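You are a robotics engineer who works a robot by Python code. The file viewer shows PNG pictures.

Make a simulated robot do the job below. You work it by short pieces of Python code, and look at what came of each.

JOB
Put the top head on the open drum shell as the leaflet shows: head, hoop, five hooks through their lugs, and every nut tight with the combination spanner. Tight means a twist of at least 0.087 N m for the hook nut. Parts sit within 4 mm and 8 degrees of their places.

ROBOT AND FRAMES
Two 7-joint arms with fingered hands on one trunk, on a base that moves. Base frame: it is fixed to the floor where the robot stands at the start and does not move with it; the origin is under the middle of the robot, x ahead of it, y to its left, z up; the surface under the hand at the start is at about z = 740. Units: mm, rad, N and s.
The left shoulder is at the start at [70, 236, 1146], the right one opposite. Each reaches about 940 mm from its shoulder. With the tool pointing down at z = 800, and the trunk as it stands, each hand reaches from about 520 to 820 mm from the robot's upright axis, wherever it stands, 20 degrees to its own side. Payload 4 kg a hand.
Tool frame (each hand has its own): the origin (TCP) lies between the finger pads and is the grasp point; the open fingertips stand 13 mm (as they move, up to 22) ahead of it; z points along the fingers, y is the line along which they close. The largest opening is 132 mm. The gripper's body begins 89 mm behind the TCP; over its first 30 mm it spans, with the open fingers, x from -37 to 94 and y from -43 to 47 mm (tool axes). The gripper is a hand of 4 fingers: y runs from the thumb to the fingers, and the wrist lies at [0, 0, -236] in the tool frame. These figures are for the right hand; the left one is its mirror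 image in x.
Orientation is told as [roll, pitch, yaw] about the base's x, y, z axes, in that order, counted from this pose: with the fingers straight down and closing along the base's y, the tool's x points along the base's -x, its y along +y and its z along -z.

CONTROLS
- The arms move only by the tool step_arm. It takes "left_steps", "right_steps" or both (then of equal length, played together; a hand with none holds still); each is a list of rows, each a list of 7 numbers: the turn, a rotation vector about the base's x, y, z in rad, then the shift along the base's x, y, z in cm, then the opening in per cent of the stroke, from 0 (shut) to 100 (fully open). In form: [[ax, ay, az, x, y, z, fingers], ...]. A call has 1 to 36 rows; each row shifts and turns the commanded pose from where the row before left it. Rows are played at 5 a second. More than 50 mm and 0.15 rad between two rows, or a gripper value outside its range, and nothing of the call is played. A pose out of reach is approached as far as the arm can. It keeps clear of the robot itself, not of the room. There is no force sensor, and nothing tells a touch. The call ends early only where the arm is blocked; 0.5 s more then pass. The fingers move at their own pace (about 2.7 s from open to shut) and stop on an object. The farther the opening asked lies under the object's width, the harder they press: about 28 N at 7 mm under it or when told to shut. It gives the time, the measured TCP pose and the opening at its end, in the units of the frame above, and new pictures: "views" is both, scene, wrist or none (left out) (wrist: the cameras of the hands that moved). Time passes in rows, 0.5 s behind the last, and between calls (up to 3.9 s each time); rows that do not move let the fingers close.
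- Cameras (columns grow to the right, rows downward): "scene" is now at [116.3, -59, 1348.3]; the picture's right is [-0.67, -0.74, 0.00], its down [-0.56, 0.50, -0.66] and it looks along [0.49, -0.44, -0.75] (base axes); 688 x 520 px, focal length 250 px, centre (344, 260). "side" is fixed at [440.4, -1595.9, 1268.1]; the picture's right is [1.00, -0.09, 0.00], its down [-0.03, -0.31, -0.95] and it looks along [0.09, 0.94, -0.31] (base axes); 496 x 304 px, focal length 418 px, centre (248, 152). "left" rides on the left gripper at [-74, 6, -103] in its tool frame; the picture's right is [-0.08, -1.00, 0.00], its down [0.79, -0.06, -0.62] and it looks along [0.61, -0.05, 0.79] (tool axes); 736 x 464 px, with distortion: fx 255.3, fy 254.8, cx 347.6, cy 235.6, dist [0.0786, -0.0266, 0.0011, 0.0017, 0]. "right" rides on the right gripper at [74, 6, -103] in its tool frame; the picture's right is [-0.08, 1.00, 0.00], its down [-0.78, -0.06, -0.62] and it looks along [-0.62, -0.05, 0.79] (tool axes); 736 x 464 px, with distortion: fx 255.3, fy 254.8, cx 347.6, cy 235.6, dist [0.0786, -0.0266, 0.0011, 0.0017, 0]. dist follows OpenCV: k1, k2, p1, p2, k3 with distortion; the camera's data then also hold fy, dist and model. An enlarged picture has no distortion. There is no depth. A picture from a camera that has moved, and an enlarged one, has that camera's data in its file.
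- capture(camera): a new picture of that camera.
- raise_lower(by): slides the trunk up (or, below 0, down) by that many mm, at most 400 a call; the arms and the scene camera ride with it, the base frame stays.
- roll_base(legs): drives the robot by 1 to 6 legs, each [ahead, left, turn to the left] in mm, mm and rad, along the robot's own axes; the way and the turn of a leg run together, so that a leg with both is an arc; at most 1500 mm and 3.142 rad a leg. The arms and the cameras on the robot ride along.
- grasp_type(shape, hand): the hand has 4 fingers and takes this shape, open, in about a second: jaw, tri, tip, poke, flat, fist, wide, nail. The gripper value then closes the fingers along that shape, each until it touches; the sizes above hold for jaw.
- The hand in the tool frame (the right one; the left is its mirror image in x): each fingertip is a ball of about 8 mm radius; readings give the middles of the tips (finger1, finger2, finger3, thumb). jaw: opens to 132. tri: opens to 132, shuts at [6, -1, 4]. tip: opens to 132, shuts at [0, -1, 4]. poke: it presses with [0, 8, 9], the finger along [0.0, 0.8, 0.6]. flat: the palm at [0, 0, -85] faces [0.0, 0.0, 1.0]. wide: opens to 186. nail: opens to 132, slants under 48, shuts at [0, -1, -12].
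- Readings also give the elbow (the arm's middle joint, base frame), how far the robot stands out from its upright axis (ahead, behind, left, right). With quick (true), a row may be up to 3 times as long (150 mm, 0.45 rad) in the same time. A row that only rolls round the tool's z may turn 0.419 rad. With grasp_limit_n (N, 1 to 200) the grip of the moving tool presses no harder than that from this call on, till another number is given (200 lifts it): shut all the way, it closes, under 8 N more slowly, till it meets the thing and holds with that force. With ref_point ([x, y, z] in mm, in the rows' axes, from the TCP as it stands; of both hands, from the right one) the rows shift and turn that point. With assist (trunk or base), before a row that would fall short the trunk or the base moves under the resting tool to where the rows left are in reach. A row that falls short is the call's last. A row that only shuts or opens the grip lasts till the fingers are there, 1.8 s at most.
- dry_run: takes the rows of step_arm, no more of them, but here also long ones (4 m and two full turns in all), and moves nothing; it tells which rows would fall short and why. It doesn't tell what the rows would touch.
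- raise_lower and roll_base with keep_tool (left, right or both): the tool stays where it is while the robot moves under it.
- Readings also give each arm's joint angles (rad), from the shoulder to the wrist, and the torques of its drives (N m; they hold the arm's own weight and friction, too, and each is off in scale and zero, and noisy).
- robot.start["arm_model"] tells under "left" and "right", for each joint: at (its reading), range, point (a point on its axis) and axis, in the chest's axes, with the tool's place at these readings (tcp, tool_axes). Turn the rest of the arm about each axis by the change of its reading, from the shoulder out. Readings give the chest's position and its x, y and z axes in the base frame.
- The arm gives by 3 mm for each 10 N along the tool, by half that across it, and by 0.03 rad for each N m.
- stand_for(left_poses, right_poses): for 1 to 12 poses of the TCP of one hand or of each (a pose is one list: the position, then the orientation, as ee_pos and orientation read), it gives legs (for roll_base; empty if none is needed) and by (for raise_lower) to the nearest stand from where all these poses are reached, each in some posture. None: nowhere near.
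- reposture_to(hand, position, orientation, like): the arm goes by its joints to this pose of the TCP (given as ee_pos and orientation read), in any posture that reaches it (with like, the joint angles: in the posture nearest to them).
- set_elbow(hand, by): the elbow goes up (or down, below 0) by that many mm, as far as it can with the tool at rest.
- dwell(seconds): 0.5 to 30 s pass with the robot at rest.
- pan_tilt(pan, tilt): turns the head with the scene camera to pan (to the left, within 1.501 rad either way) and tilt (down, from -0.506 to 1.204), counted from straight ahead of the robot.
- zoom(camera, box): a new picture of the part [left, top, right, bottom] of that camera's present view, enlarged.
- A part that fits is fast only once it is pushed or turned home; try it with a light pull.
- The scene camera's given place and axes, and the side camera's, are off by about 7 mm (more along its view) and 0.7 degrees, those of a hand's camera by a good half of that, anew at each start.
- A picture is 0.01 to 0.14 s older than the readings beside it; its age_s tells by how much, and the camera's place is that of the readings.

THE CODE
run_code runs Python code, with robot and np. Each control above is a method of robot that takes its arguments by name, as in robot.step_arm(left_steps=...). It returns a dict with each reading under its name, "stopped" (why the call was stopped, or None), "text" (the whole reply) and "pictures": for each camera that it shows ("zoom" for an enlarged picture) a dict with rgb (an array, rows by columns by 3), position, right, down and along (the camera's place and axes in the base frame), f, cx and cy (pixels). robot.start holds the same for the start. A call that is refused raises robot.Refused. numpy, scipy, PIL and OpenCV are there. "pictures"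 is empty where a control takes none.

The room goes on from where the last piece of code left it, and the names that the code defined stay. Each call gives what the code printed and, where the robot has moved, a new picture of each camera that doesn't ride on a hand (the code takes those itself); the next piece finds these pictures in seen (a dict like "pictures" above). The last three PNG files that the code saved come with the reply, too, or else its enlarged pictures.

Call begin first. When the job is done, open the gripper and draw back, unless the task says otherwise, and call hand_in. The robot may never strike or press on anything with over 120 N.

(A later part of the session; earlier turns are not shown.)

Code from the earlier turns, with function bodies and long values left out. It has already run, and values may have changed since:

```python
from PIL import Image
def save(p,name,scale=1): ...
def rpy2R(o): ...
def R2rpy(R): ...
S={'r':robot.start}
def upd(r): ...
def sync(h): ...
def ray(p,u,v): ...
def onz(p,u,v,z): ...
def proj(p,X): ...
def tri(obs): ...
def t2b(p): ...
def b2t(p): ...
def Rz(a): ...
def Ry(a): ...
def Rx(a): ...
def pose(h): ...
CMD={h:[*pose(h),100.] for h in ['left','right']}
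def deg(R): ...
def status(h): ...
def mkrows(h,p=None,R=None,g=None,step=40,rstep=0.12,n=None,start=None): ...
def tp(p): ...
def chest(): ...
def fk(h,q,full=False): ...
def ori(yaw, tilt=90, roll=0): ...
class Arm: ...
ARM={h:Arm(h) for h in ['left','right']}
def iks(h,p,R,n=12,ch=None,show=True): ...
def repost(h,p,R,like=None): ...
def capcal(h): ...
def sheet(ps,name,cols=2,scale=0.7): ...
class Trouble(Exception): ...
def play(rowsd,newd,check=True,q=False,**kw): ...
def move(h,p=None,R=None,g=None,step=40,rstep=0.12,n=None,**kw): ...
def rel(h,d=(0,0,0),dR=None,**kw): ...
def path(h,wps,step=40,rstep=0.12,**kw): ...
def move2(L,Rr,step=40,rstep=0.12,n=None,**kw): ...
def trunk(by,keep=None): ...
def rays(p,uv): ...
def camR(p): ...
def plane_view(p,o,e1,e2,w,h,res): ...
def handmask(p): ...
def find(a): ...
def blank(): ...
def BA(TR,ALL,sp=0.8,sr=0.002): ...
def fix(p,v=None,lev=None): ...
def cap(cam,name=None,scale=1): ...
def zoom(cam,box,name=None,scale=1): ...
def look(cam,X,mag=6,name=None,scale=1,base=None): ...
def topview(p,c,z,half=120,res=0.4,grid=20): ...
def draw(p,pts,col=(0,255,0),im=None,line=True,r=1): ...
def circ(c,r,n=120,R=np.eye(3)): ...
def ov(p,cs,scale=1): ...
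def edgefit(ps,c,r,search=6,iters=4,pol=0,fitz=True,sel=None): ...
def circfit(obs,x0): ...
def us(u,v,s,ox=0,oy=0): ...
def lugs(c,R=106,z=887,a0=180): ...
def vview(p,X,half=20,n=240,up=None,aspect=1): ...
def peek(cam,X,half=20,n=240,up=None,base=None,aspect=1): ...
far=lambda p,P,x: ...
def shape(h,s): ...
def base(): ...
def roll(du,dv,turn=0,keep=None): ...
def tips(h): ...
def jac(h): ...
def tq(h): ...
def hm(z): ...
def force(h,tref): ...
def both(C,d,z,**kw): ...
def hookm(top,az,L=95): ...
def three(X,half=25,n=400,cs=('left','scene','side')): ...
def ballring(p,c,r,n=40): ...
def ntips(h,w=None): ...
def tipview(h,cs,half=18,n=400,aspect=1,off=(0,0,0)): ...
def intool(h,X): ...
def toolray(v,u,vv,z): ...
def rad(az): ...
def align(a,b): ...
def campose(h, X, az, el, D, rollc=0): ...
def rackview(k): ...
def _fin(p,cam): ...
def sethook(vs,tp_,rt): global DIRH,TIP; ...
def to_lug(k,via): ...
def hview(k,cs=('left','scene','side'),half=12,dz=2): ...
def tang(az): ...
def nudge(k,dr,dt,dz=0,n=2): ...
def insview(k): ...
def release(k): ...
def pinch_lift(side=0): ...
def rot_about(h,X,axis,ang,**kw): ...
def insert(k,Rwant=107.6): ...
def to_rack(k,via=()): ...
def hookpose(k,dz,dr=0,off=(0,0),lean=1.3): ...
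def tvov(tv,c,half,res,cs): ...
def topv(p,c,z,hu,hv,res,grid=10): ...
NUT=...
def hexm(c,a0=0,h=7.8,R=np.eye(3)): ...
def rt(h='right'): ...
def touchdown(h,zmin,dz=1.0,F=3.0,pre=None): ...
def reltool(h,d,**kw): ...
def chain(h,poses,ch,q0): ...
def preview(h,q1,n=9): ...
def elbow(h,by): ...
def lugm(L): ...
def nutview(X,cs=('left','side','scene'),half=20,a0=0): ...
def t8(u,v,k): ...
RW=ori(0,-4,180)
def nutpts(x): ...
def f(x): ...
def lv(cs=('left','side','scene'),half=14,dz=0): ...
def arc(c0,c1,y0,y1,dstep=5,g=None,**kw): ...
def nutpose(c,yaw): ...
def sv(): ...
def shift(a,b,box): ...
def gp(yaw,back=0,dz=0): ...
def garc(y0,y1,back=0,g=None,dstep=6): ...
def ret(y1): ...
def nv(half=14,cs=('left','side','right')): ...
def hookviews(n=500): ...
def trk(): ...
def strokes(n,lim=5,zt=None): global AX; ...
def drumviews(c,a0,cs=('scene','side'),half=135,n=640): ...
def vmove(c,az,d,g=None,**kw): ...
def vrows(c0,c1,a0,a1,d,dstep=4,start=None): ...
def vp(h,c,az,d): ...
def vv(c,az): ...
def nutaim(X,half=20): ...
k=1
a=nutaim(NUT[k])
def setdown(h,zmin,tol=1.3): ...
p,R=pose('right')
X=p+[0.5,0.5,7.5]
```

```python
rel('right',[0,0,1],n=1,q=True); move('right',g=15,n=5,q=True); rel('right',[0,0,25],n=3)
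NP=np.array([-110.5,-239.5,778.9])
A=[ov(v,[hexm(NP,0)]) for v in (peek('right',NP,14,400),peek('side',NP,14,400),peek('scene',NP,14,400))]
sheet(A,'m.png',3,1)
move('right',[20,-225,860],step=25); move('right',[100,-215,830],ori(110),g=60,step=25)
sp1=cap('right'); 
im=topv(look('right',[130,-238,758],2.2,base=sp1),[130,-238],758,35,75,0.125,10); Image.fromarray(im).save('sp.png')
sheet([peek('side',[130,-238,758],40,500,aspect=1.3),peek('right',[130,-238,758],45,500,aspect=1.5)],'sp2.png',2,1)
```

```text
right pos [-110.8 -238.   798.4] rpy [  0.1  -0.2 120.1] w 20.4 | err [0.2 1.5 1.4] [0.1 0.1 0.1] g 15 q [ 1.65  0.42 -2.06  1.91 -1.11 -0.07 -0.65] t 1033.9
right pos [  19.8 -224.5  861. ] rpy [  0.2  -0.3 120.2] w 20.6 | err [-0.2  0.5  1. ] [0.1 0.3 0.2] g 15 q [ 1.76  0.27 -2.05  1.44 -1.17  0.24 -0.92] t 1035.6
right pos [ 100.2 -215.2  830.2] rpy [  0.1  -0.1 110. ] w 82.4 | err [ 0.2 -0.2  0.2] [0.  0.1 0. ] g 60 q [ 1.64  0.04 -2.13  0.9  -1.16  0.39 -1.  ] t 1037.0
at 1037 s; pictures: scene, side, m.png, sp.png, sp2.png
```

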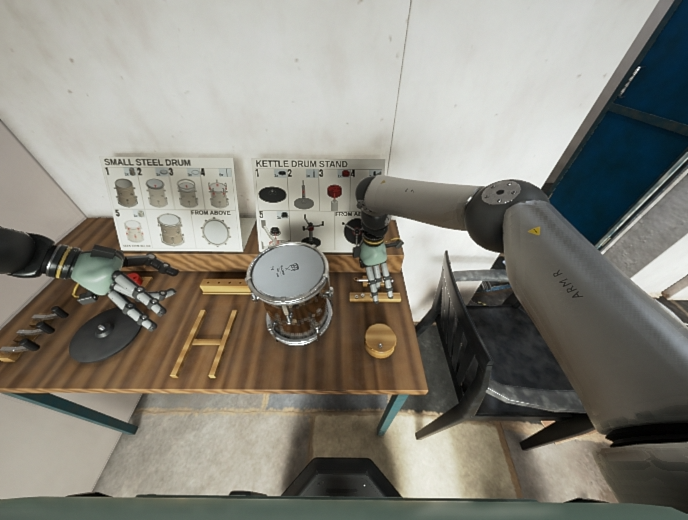

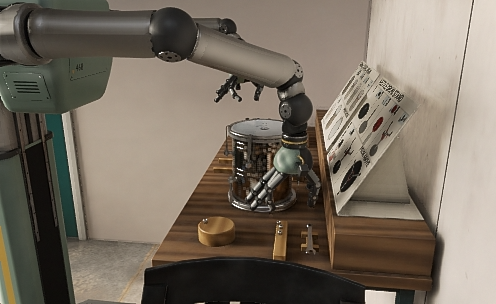

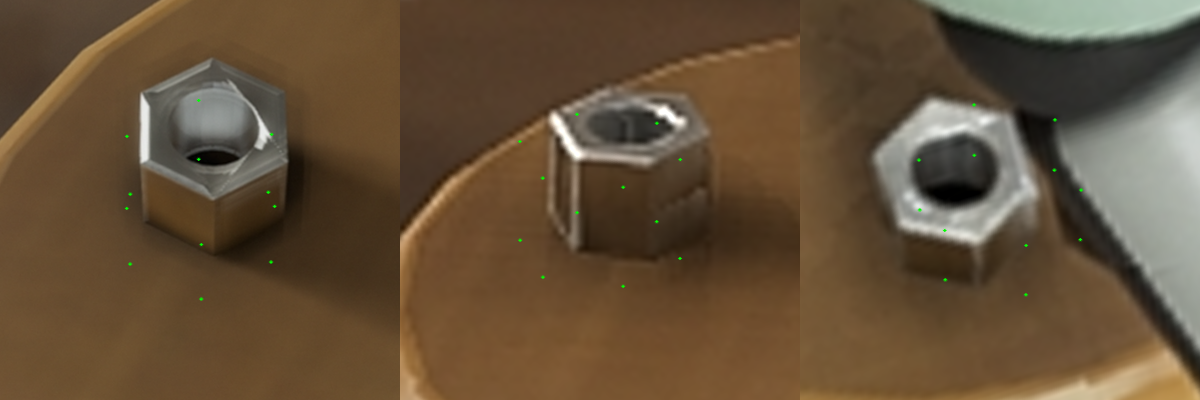

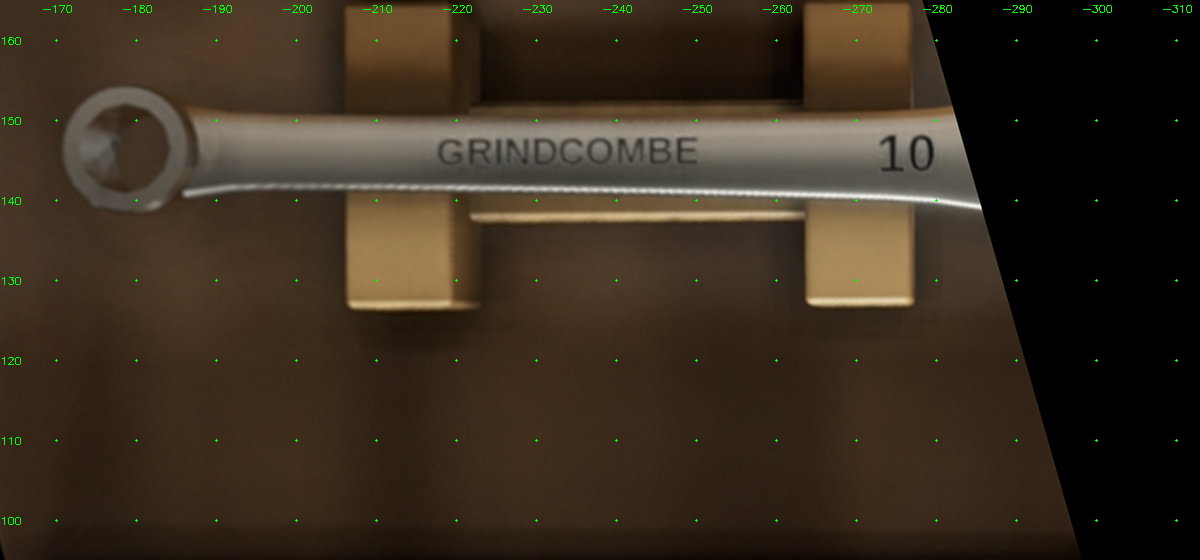

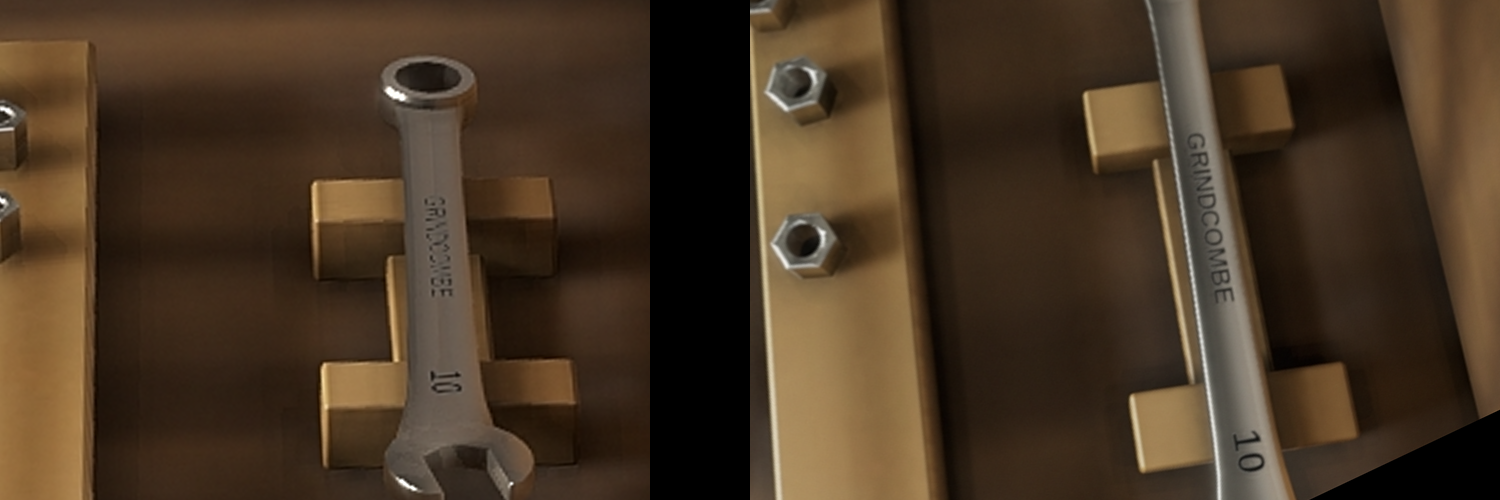

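```python
NP=np.array([-109.7,-236.2,778.9])
move('right',[40,-240,900],ori(100,85),g=22,step=30); move('right',[10,-290,1030],ori(55,55),step=30,rstep=0.1)
shape('right','tip'); move('right',g=22,n=6,q=True)
b,_=base(); roll(-652-b[0],-144-b[1])
PLn=np.array([-200,110,950.]); RLn=Rz(-25)@RW; QLn=[-0.31,0.95,-0.74,2.2,0.75,0.1,-1.15]
move('left',PLn,RLn,g=15,step=30,rstep=0.1)
print(b2t(S['r']['left_elbow']))
```

```text
right pos [  41.3 -239.9  899.9] rpy [ -0.1  -4.8 100.2] w 29.2 | err [ 1.3  0.1 -0.1] [-0.2 -0.1  0.2] g 22 q [ 1.76  0.35 -1.95  1.39 -1.23  0.28 -0.7 ] t 1038.3
right pos [  12.2 -289.3 1030.3] rpy [ -0.1 -34.9  55.3] w 29.6 | err [2.2 0.7 0.3] [-0.1 -0.   0.2] g 22 q [ 1.74  1.01 -1.59  2.   -1.03  0.1   0.09] t 1040.8
base (array([-655.179, -148.51 ]), np.float64(0.2578310078088707))
left pos [-164.4  240.7  999.6] rpy [  0.1  49.8 110.2] w 41.3 | err [0. 0. 0.] [0. 0. 0.] g 31 q [ 1.02  1.56 -1.04  1.74 -1.01  0.71 -0.84] t 1047.0
right pos [ -85.6 -299.8 1029. ] rpy [ -0.1 -34.9  55.5] w 29.6 | err [0. 0. 0.] [0. 0. 0.] g 22 q [ 1.74  1.01 -1.59  2.   -1.03  0.1   0.08] t 1047.0
left pos [-200.3  109.4  949.2] rpy [-174.8   86.3  -19.9] w 19.6 | err [-0.3 -0.6 -0.8] [ 0.4  0.1 -0. ] g 15 q [ 0.6   1.37 -1.9   2.22  1.16  0.11 -0.78] t 1049.6
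[-535.952  423.749 1139.8  ]
at 1050 s; pictures: scene, side
```

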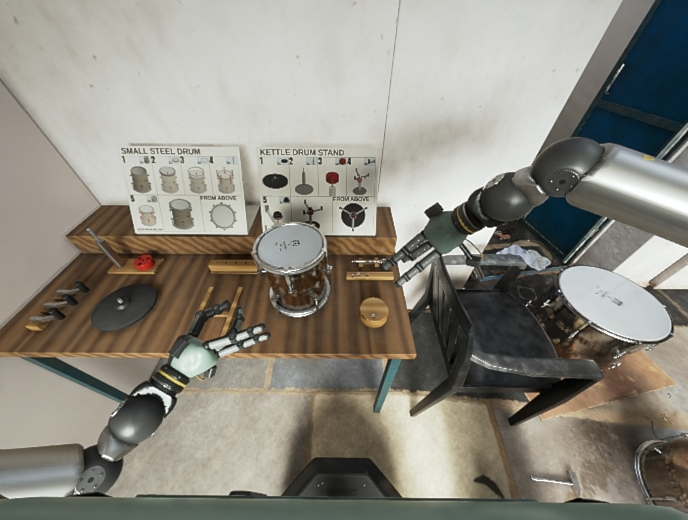

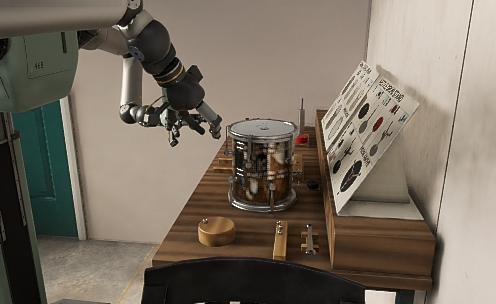

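```python
def safe_repost(h,p,R,like,tol=60):
    cp,cR=chest(); A=ARM[h]; q,e,P=A.ik(cR.T@(np.array(p,float)-cp),cR.T@R,np.array(like,float)); q0=np.array(S['r'][h+'_joint angles']); p0=pose(h)[0]
    dev=max(np.linalg.norm(cp+cR@A.fk(q0+s*(q-q0))[0]-(p0+s*(np.array(p)-p0))) for s in np.linspace(0,1,9)); print('q',q.round(2),'e %.1f dev %.0f'%(e,dev))
    assert e<1 and dev<tol
    return repost(h,p,R,like=q)
safe_repost('left',PLn,RLn,QLn,90)
move('left',[-175,0,880],RW,step=30)
L0=np.array([-98.6,-5.5,888.6])
V=[peek(c,L0+[0,0,-8],16,420) for c in ('left','side','scene')]
sheet([ov(v,lugm(L0)) for v in V],'m.png',3,1)
sheet([ov(peek(c,L0+[0,0,30],55,500,aspect=0.6),[[L0+[0,0,z] for z in range(-20,80,10)]]) for c in ('left','side','scene')],'hk.png',3,1)
```

```text
q [-0.28  1.32 -0.89  2.23  0.92  0.15 -0.83] e 0.0 dev 10
left pos [-200.3  110.   951.1] rpy [176.6  86.  -28.4] w 19.6 | err [-0.3 -0.   1.1] [-0.2  0.1  0. ] g 15 q [-0.27  1.33 -0.9   2.23  0.93  0.16 -0.82] t 1052.0
left pos [-174.4   -1.8  879.9] rpy [-179.3   85.7    0.5] w 19.6 | err [ 0.6 -1.8 -0.1] [ 0.  -0.3 -0.2] g 15 q [-0.19  0.52 -1.    2.02  1.08  0.02 -1.44] t 1054.2
at 1054 s; pictures: scene, side, m.png, hk.png
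```

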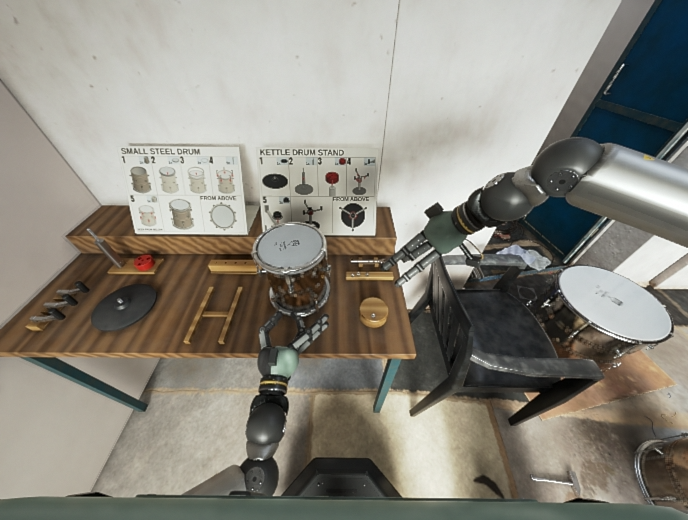

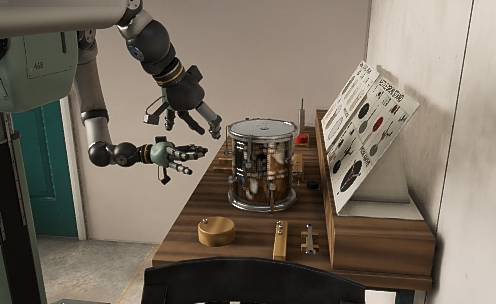

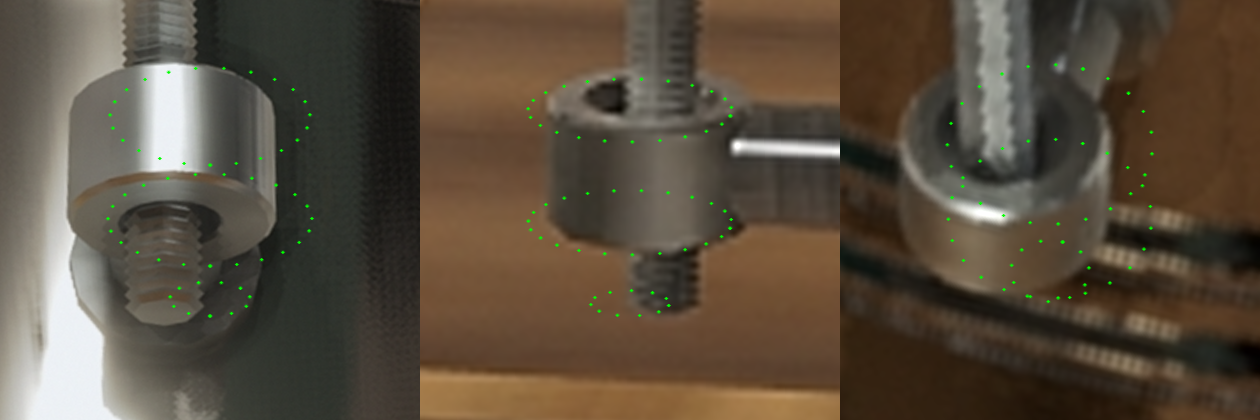

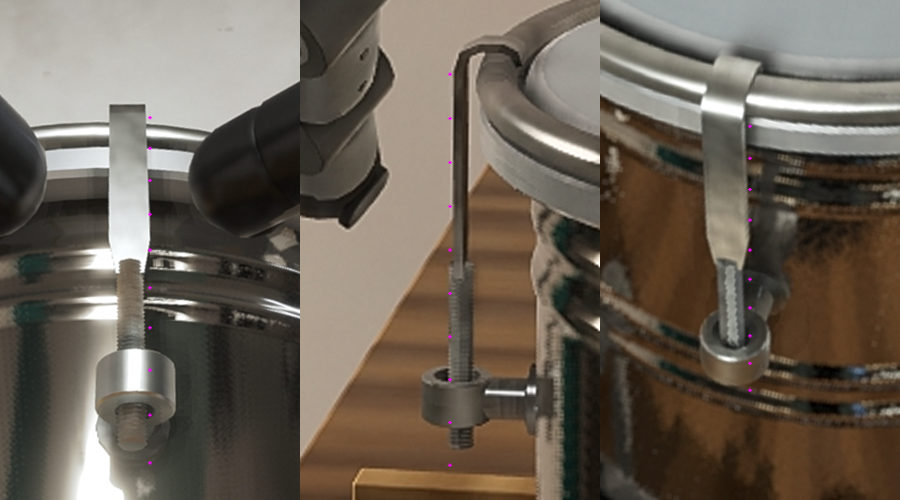

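```python
RP=ori(-60,4,0)
def to_ped():
    path('left',[([-185,-70,885],ori(-20,0,120),15),([-175,-130,880],ori(-40,0,60),15),(NP-35*RP[:,2]+[0,0,40],RP,15)],step=30,rstep=0.12)
    move('left',NP-4.4*RP[:,2]+RP[:,1]*0.5+[0,0,14],step=12)
to_ped()
vs,o=nutview(NP); print(intool('left',NP).round(1))
sheet(o,'m.png',3,1)
```

```text
left pos [-127.3 -206.4  820.7] rpy [ -1.4 -86.1 -58.6] w 19.6 | err [-0.2 -0.4 -0.6] [-0.1  0.   0. ] g 15 q [ 0.17  0.48 -0.77  1.65 -0.28  0.19  1.98] t 1060.6
left pos [-111.7 -232.4  791.8] rpy [  1.4 -86.1 -61.3] w 19.6 | err [-0.2 -0.3 -1.4] [-0.1 -0.1  0. ] g 15 q [ 0.22  0.38 -0.8   1.49 -0.27  0.24  1.92] t 1061.8
[12.6 -0.2  5.1]
at 1062 s; pictures: scene, side, m.png
```

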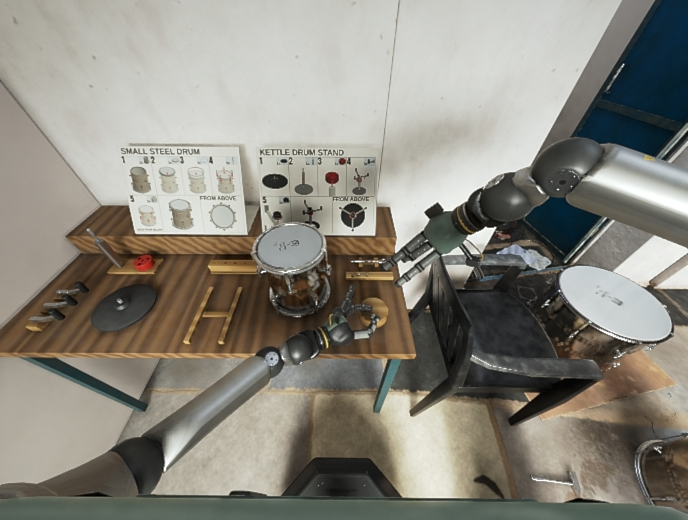

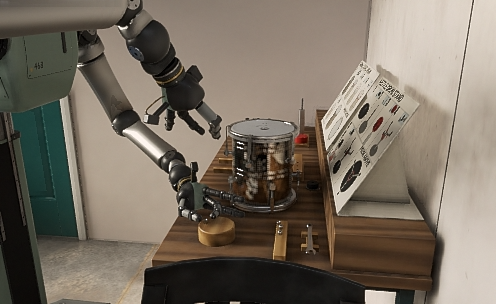

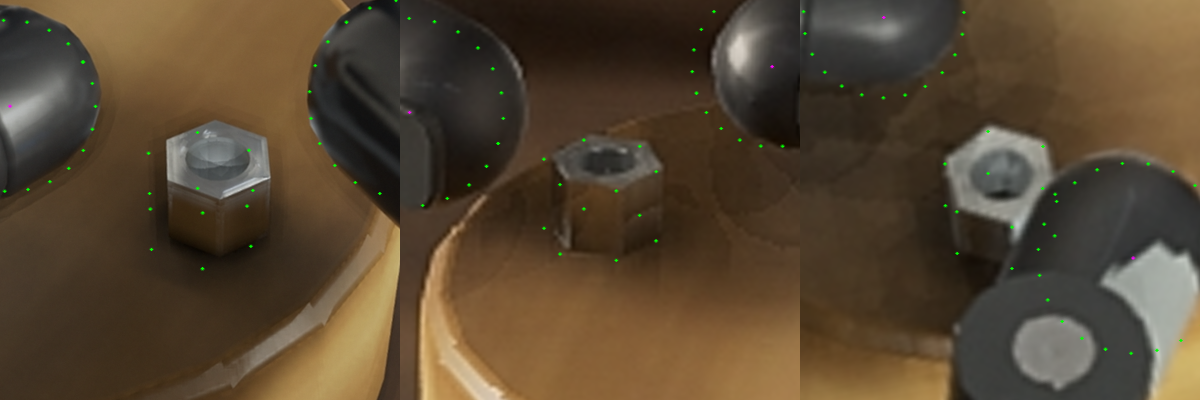

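```python
reltool('left',[0,-1.2,1.3],n=1,q=True)
p=CMD['left'][0].copy(); p[2]=786; move('left',p,n=3,q=True)
setdown('left',782.5)
vs,o1=nutview(NP)
move('left',g=0,n=3,grasp_limit_n=5); print(np.array(S['r']['left_fingertips']).round(1))
vs,o2=nutview(NP)
sheet(o1+o2,'m.png',3,0.9)
```

```text
z 785.0 783.8 f 1.0 | z 784.0 784.4 f 1.7 | z 783.0 784.3 f 3.6 | 
left pos [-113.  -234.1  783.2] rpy [ -0.1 -86.2 -60. ] w 1.1 | err [-1.2 -0.2  0.2] [-0.2 -0.1 -0.1] g 0 q [ 0.22  0.37 -0.81  1.46 -0.27  0.26  1.91] t 1066.3
[[-23.  100.1  -9.9]
 [  0.   10.3   6.5]
 [ 22.9 102.4 -12.4]
 [ -0.1 -13.4   4.8]]
at 1066 s; pictures: scene, side, m.png
```

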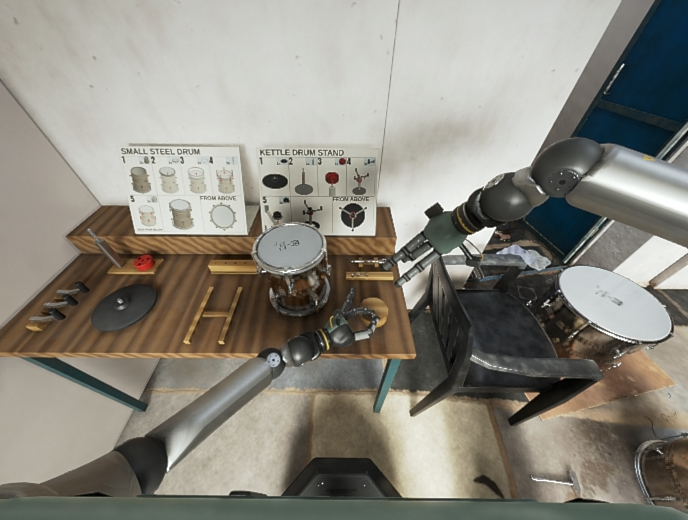

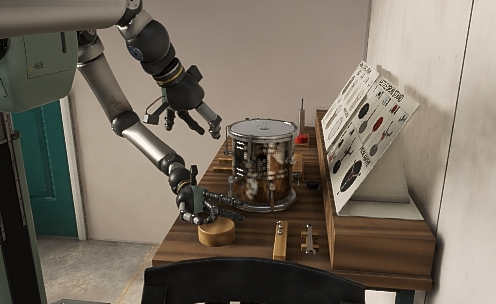

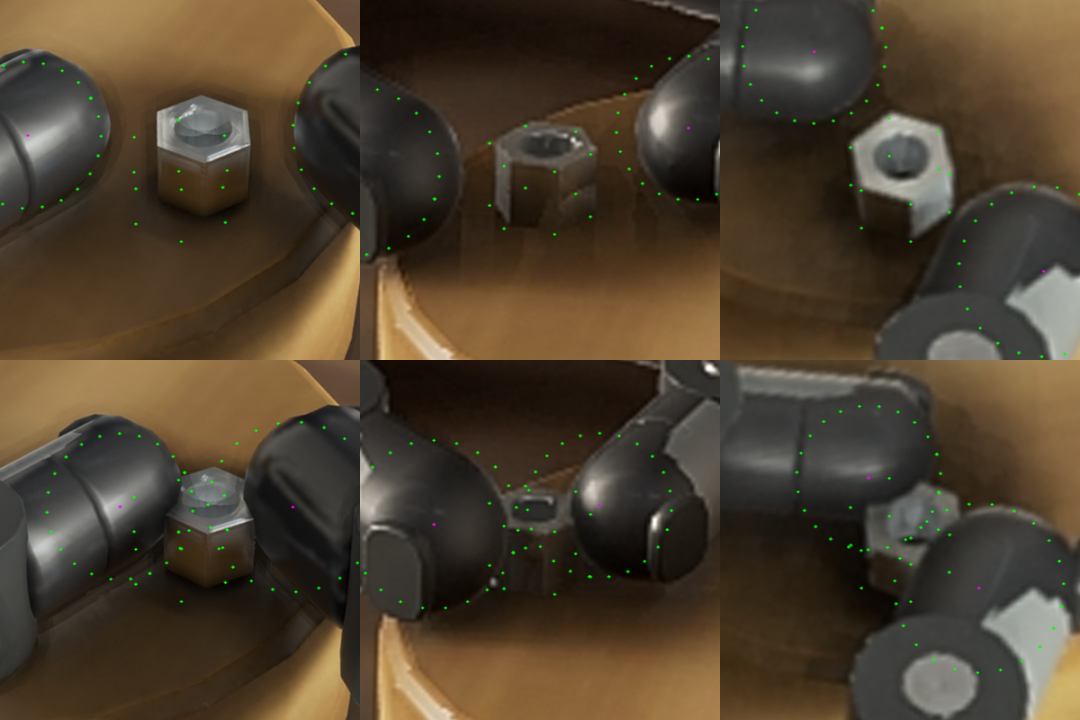

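```python
move('left',g=0,n=4); print(np.array(S['r']['left_fingertips']).round(1))
rel('left',[0,0,14],n=4)
p,R=pose('left'); Xn=p+R@np.array([3.5,-2.5,5])
sheet([ov(v,[hexm(Xn,0)]) for v in (peek('left',Xn,16,400),peek('side',Xn,16,400),peek('scene',Xn,16,400))],'m.png',3,1)
```

```text
left pos [-112.9 -234.1  783.2] rpy [ -0.1 -86.2 -60. ] w 1.9 | err [-1.1 -0.3  0.2] [-0.2 -0.1 -0. ] g 0 q [ 0.22  0.37 -0.81  1.46 -0.27  0.26  1.91] t 1067.2
[[-22.9  85.9   0.5]
 [ -0.3   9.    5.8]
 [ 22.8  87.3  -0.5]
 [ -0.1 -13.4   4.8]]
left pos [-111.9 -234.9  796.8] rpy [ -0.5 -85.9 -59.4] w 1.9 | err [-0.1 -1.  -0.2] [0.  0.1 0.2] g 0 q [ 0.22  0.38 -0.8   1.5  -0.28  0.22  1.92] t 1068.3
at 1068 s; pictures: scene, side, m.png
```

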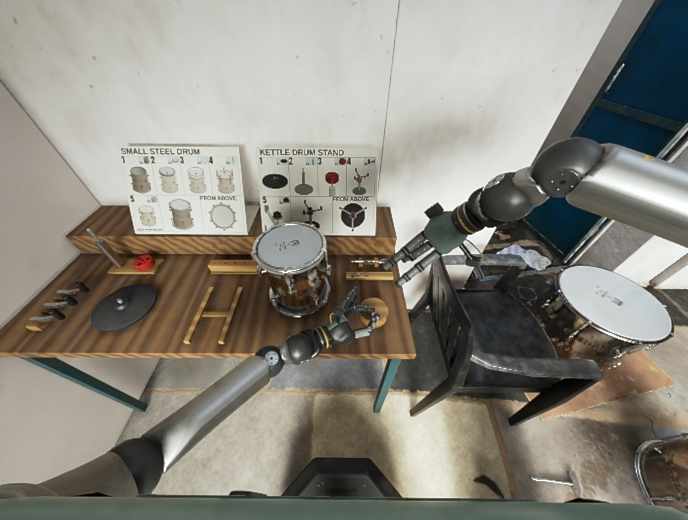

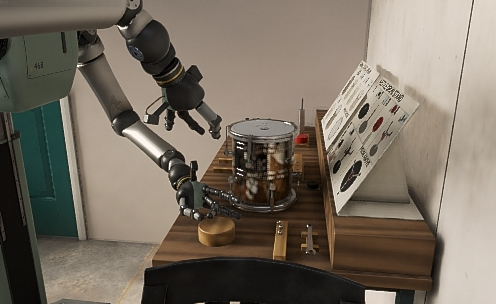

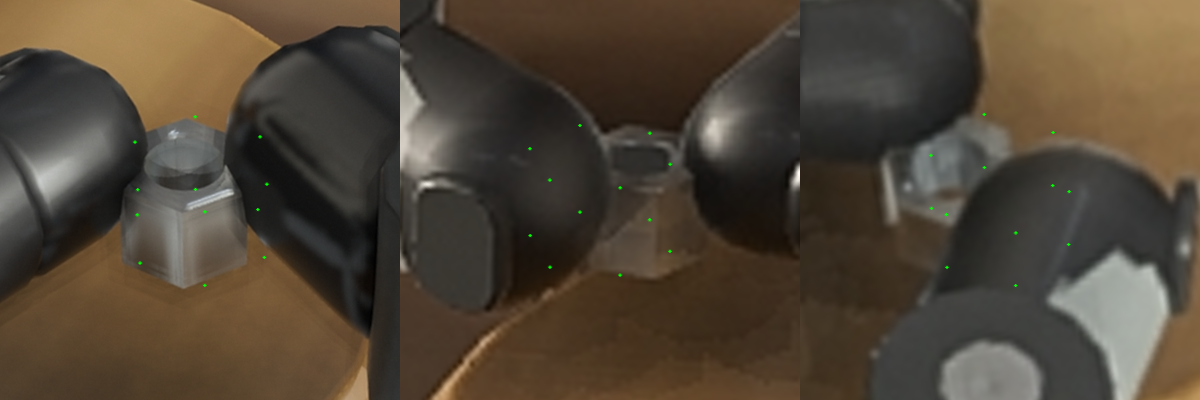

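```python
def flip():
    path('left',[(CMD['left'][0]+[-8,14,30],None,0),([-175,-130,880],ori(-40,0,45),0),([-185,-70,885],ori(-20,0,110),0),([-175,-10,875],RW,0)],step=25,rstep=0.12)
    print(np.array(S['r']['left_fingertips']).round(1))
flip()
move('left',[-135,-2,862],RW,step=15)
p,R=pose('left'); Xn=p+R@np.array([3.5,-1.2,5])
V=[peek(c,Xn,14,420) for c in ('left','side','scene')]
sheet([ov(v,[hexm(Xn,0)]) for v in V],'m.png',3,1)
```

```text
left pos [-173.5  -10.2  875.1] rpy [-178.1   86.1    1.9] w 2.1 | err [ 1.5 -0.2  0.1] [0.1 0.1 0.1] g 0 q [-0.2   0.48 -0.98  2.    1.06  0.04 -1.46] t 1075.0
[[-23.4  90.7  -3.5]
 [ -0.5   9.8   5.6]
 [ 22.8  90.9  -2.8]
 [  0.1 -14.3   4.1]]
left pos [-133.1   -3.   861.4] rpy [179.6  86.   -0.4] w 2.1 | err [ 1.9 -1.  -0.6] [-0.   0.   0.1] g 0 q [-0.12  0.47 -0.95  1.89  1.02 -0.   -1.37] t 1076.1
at 1076 s; pictures: scene, side, m.png
```

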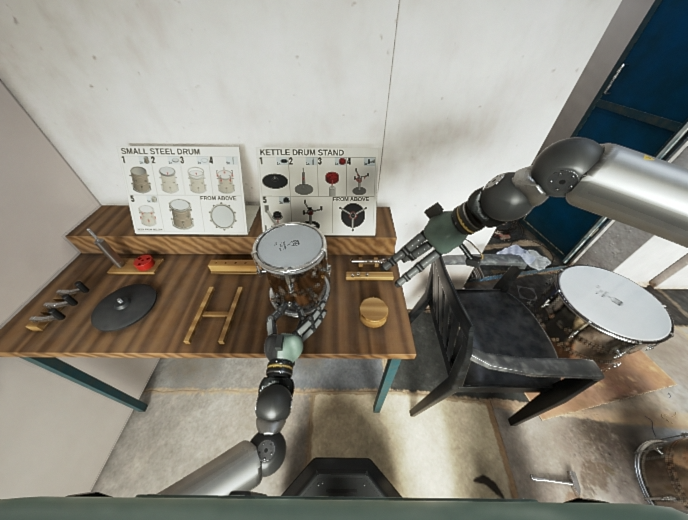

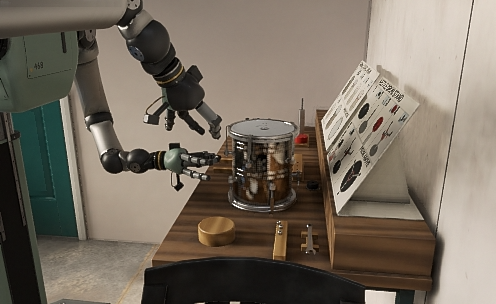

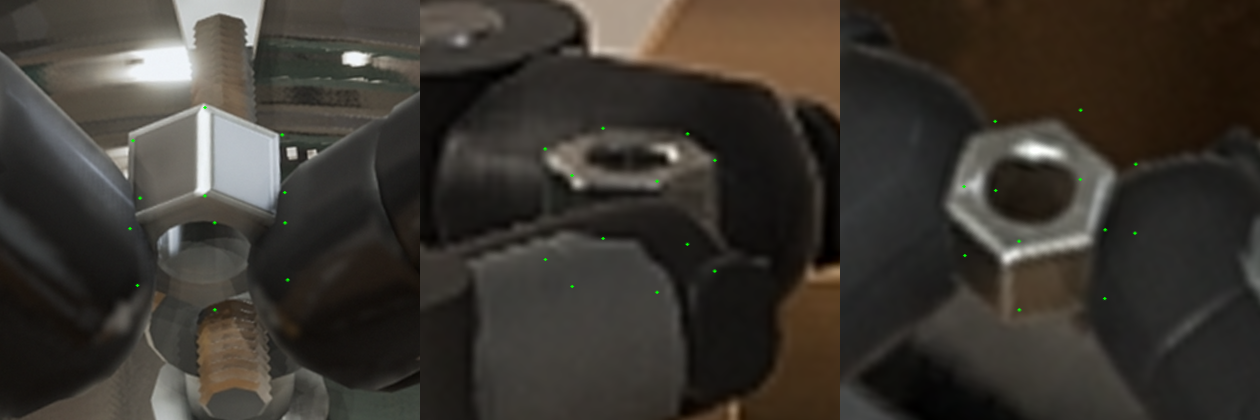

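```python
NT=np.array([3.5,-1.4,5.]); ROD=np.array([-95.8,-2.0,873.0]); L0=np.array([-97.0,-2.7,888.6])
c=ROD+[-1.0,-0.8,-7.5]
path('left',[(*nutpose(c+[-20,6,0],-21),0),(*nutpose(c+[-6,2,0],-21),0,3),(*nutpose(c,-21),0,3)])
def lv(half=14,n=450): 
    p,R=pose('left'); Xn=p+R@NT; print('nut',Xn.round(1))
    return [ov(peek(k,ROD,half,n),[[Xn+[0,0,4]]]) for k in ('left','side','scene')]
sheet(lv(),'m.png',3,1)
```

```text
left pos [-101.2   -1.5  861.2] rpy [178.6  86.1 -22.5] w 2.1 | err [ 1.5  0.2 -0.5] [-0.1  0.1 -0.1] g 0 q [ 0.    0.74 -0.93  1.87  0.66  0.06 -1.03] t 1078.3
nut [-96.3  -1.9 865. ]
at 1078 s; pictures: scene, side, m.png
```

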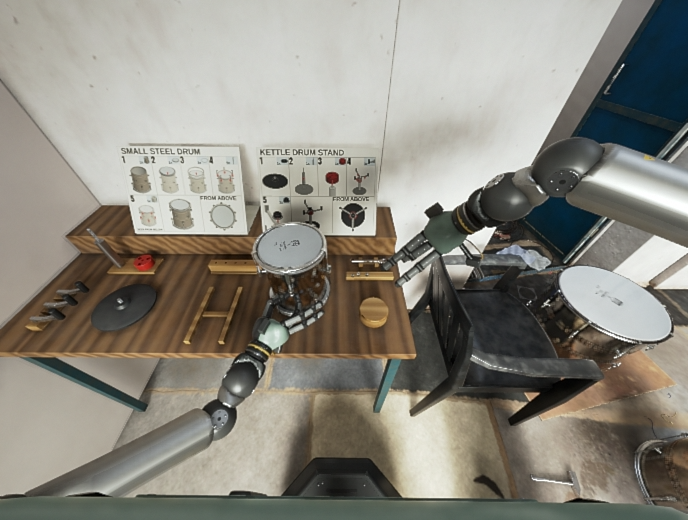

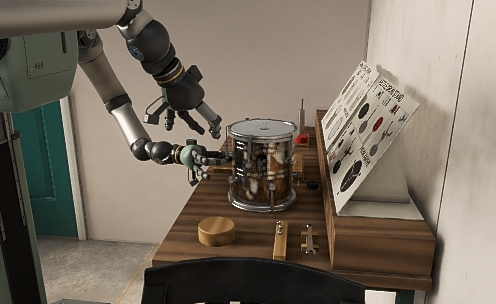

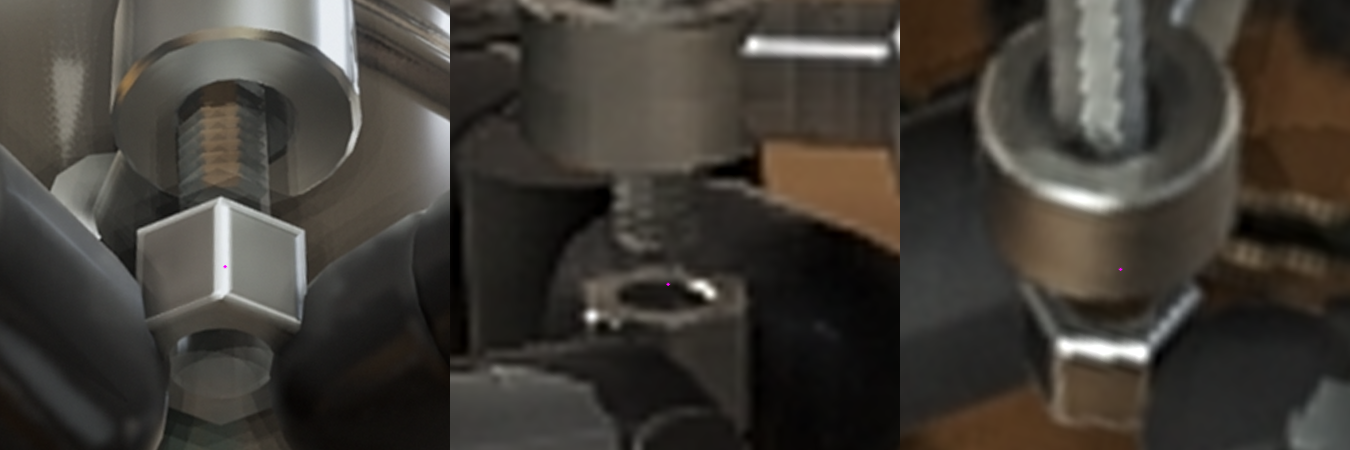

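```python
c=c+[-0.7,0.2,0.5]
arc(c,c,-21,6,g=0); a=lv(12,400)
arc(c,c,6,33,g=0); b=lv(12,400)
arc(c,c,33,-21,g=0); d=lv(12,400)
sheet(a+b+d,'m.png',3,0.9)
```

```text
nut [-98.5  -3.  864.2]
nut [-97.3  -2.4 864.2]
nut [-96.6  -2.3 865.6]
at 1084 s; pictures: scene, side, m.png
```

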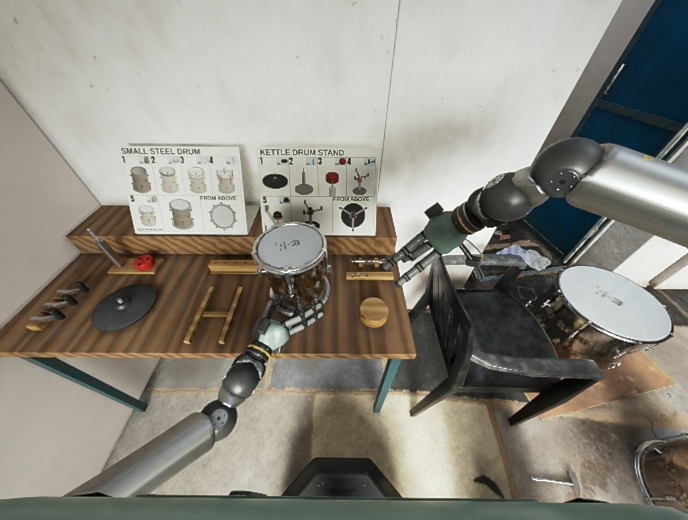

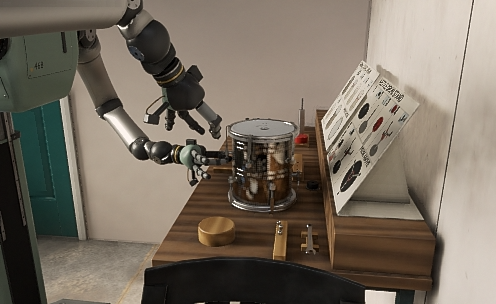

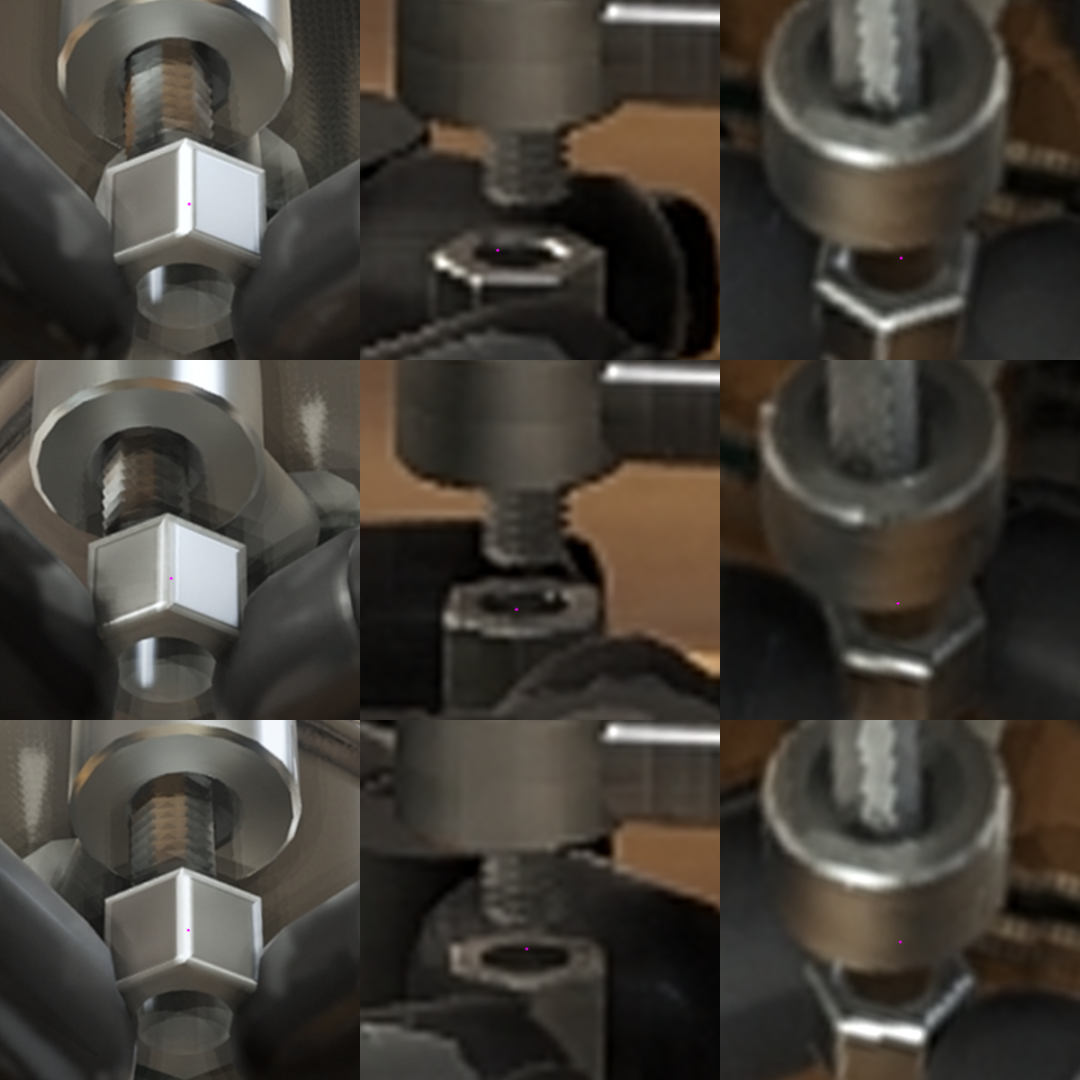

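```python
def sv(): return [peek('side',ROD+[0,0,2],14,400),peek('side',L0+[5,0,70],14,400)]
c=c+[0.2,0.8,0]
arc(c,c,-21,-21,g=0); s0=sv()
for dz in (2.4,2.4):
    c1=c+[0,0,dz]; path('left',[(*nutpose(c1,-21),0,2)],q=True); c=c1
s1=sv(); print(shift(s0[1],s1[1],(90,90,250,220)), S['r']['left_grip_width'])
sheet(s0+[peek('left',ROD,14,400)]+s1+[peek('scene',ROD,14,400)],'m.png',3,0.9)
```

```text
(array([0., 0.]), 1.0) 2.2
at 1086 s; pictures: scene, side, m.png
```

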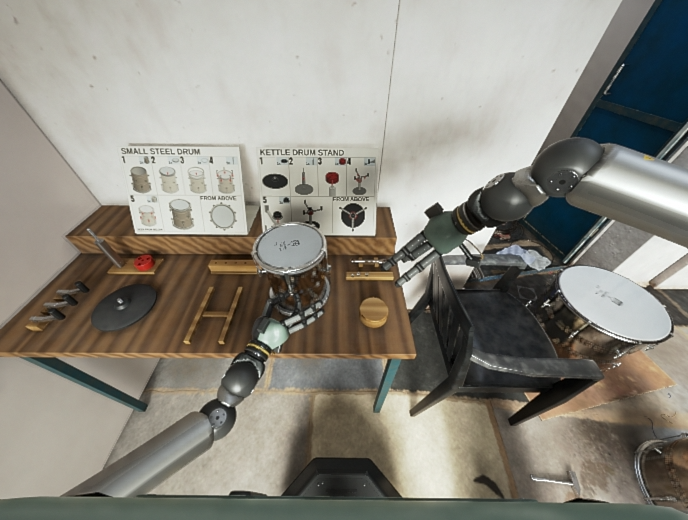

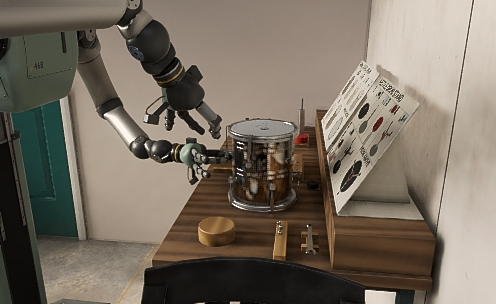

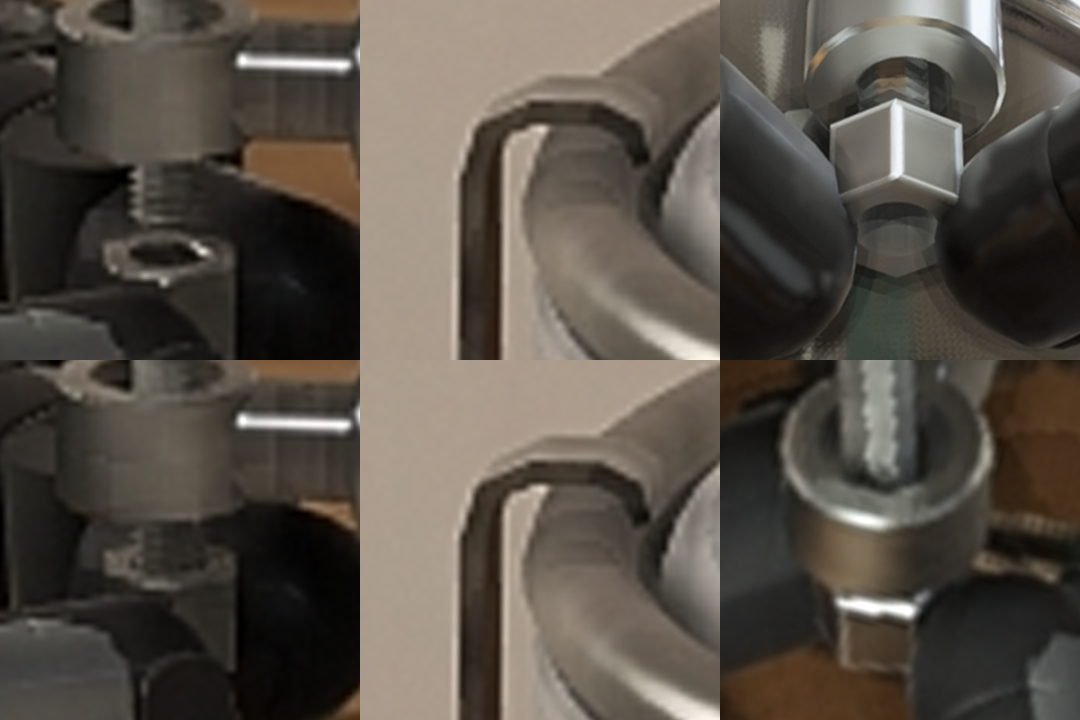

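```python
for i in range(3):
    c=c+[0,0,1.0]; path('left',[(*nutpose(c,-21),0,1)],q=True); s1=sv(); sh=shift(s0[1],s1[1],(90,90,250,200)); print(sh,pose('left')[0].round(1))
    if sh[0][1]<-0.5: break
c1=c+[0.3,0.7,0.6]
arc(c,c1,-21,33,g=0); c=c1
s2=sv(); print(shift(s0[1],s2[1],(90,90,250,200)), S['r']['left_grip_width'])
sheet(s1+[peek('scene',L0+[0,0,30],50,400)]+s2+[peek('left',ROD,14,400)],'m.png',3,0.9)
```

```text
(array([0.  , 0.56]), 0.98) [-102.7   -1.6  867.2]
(array([-0.42, -0.49]), 0.95) [-102.2   -0.6  867.9]
(array([-1.19, -2.1 ]), 0.84) [-102.3   -0.9  870. ]
(array([5.18, 0.63]), 0.66) 2.5
at 1091 s; pictures: scene, side, m.png
```

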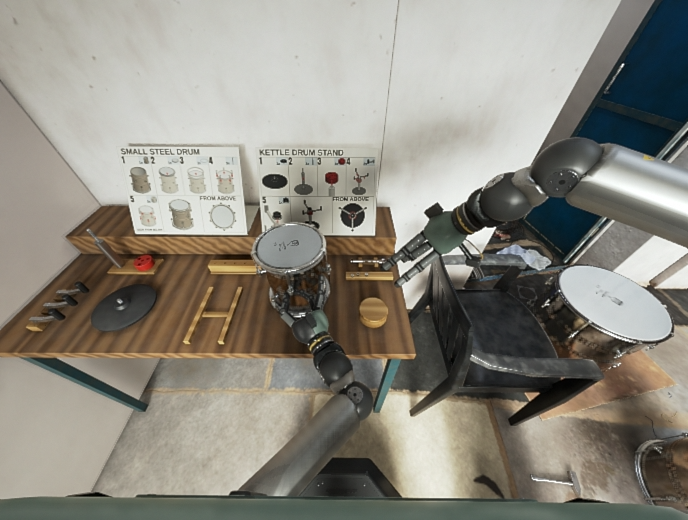

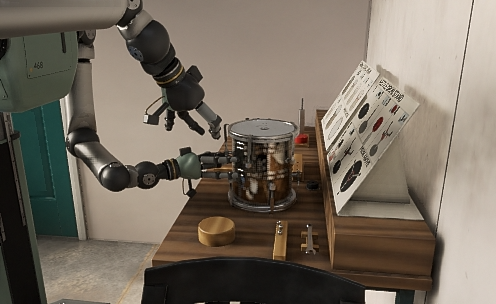

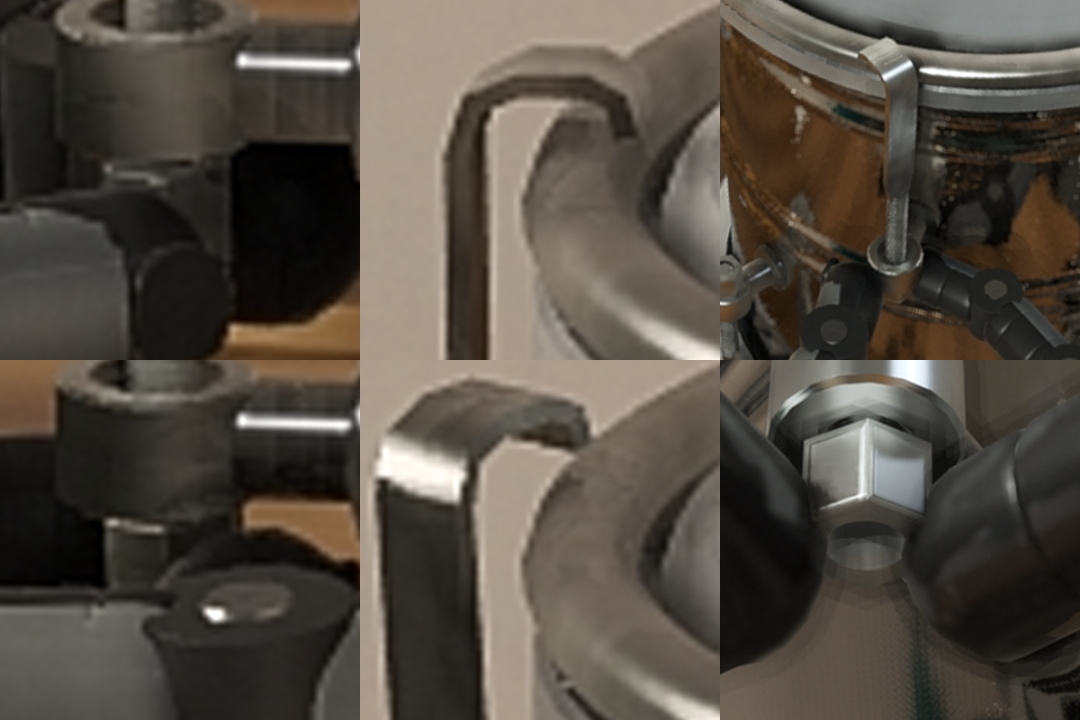

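```python
def topv3(n=400): return [peek('side',L0+[5,0,70],16,n),peek('scene',L0+[5,0,70],16,n),peek('left',L0+[0,0,55],28,n)]
a=topv3()
c1=c+[-0.6,-0.3,-0.3]; arc(c,c1,33,6,g=0); c=c1; b=topv3()
sheet(a+b,'m.png',3,0.9)
```

```text
at 1093 s; pictures: scene, side, m.png
```

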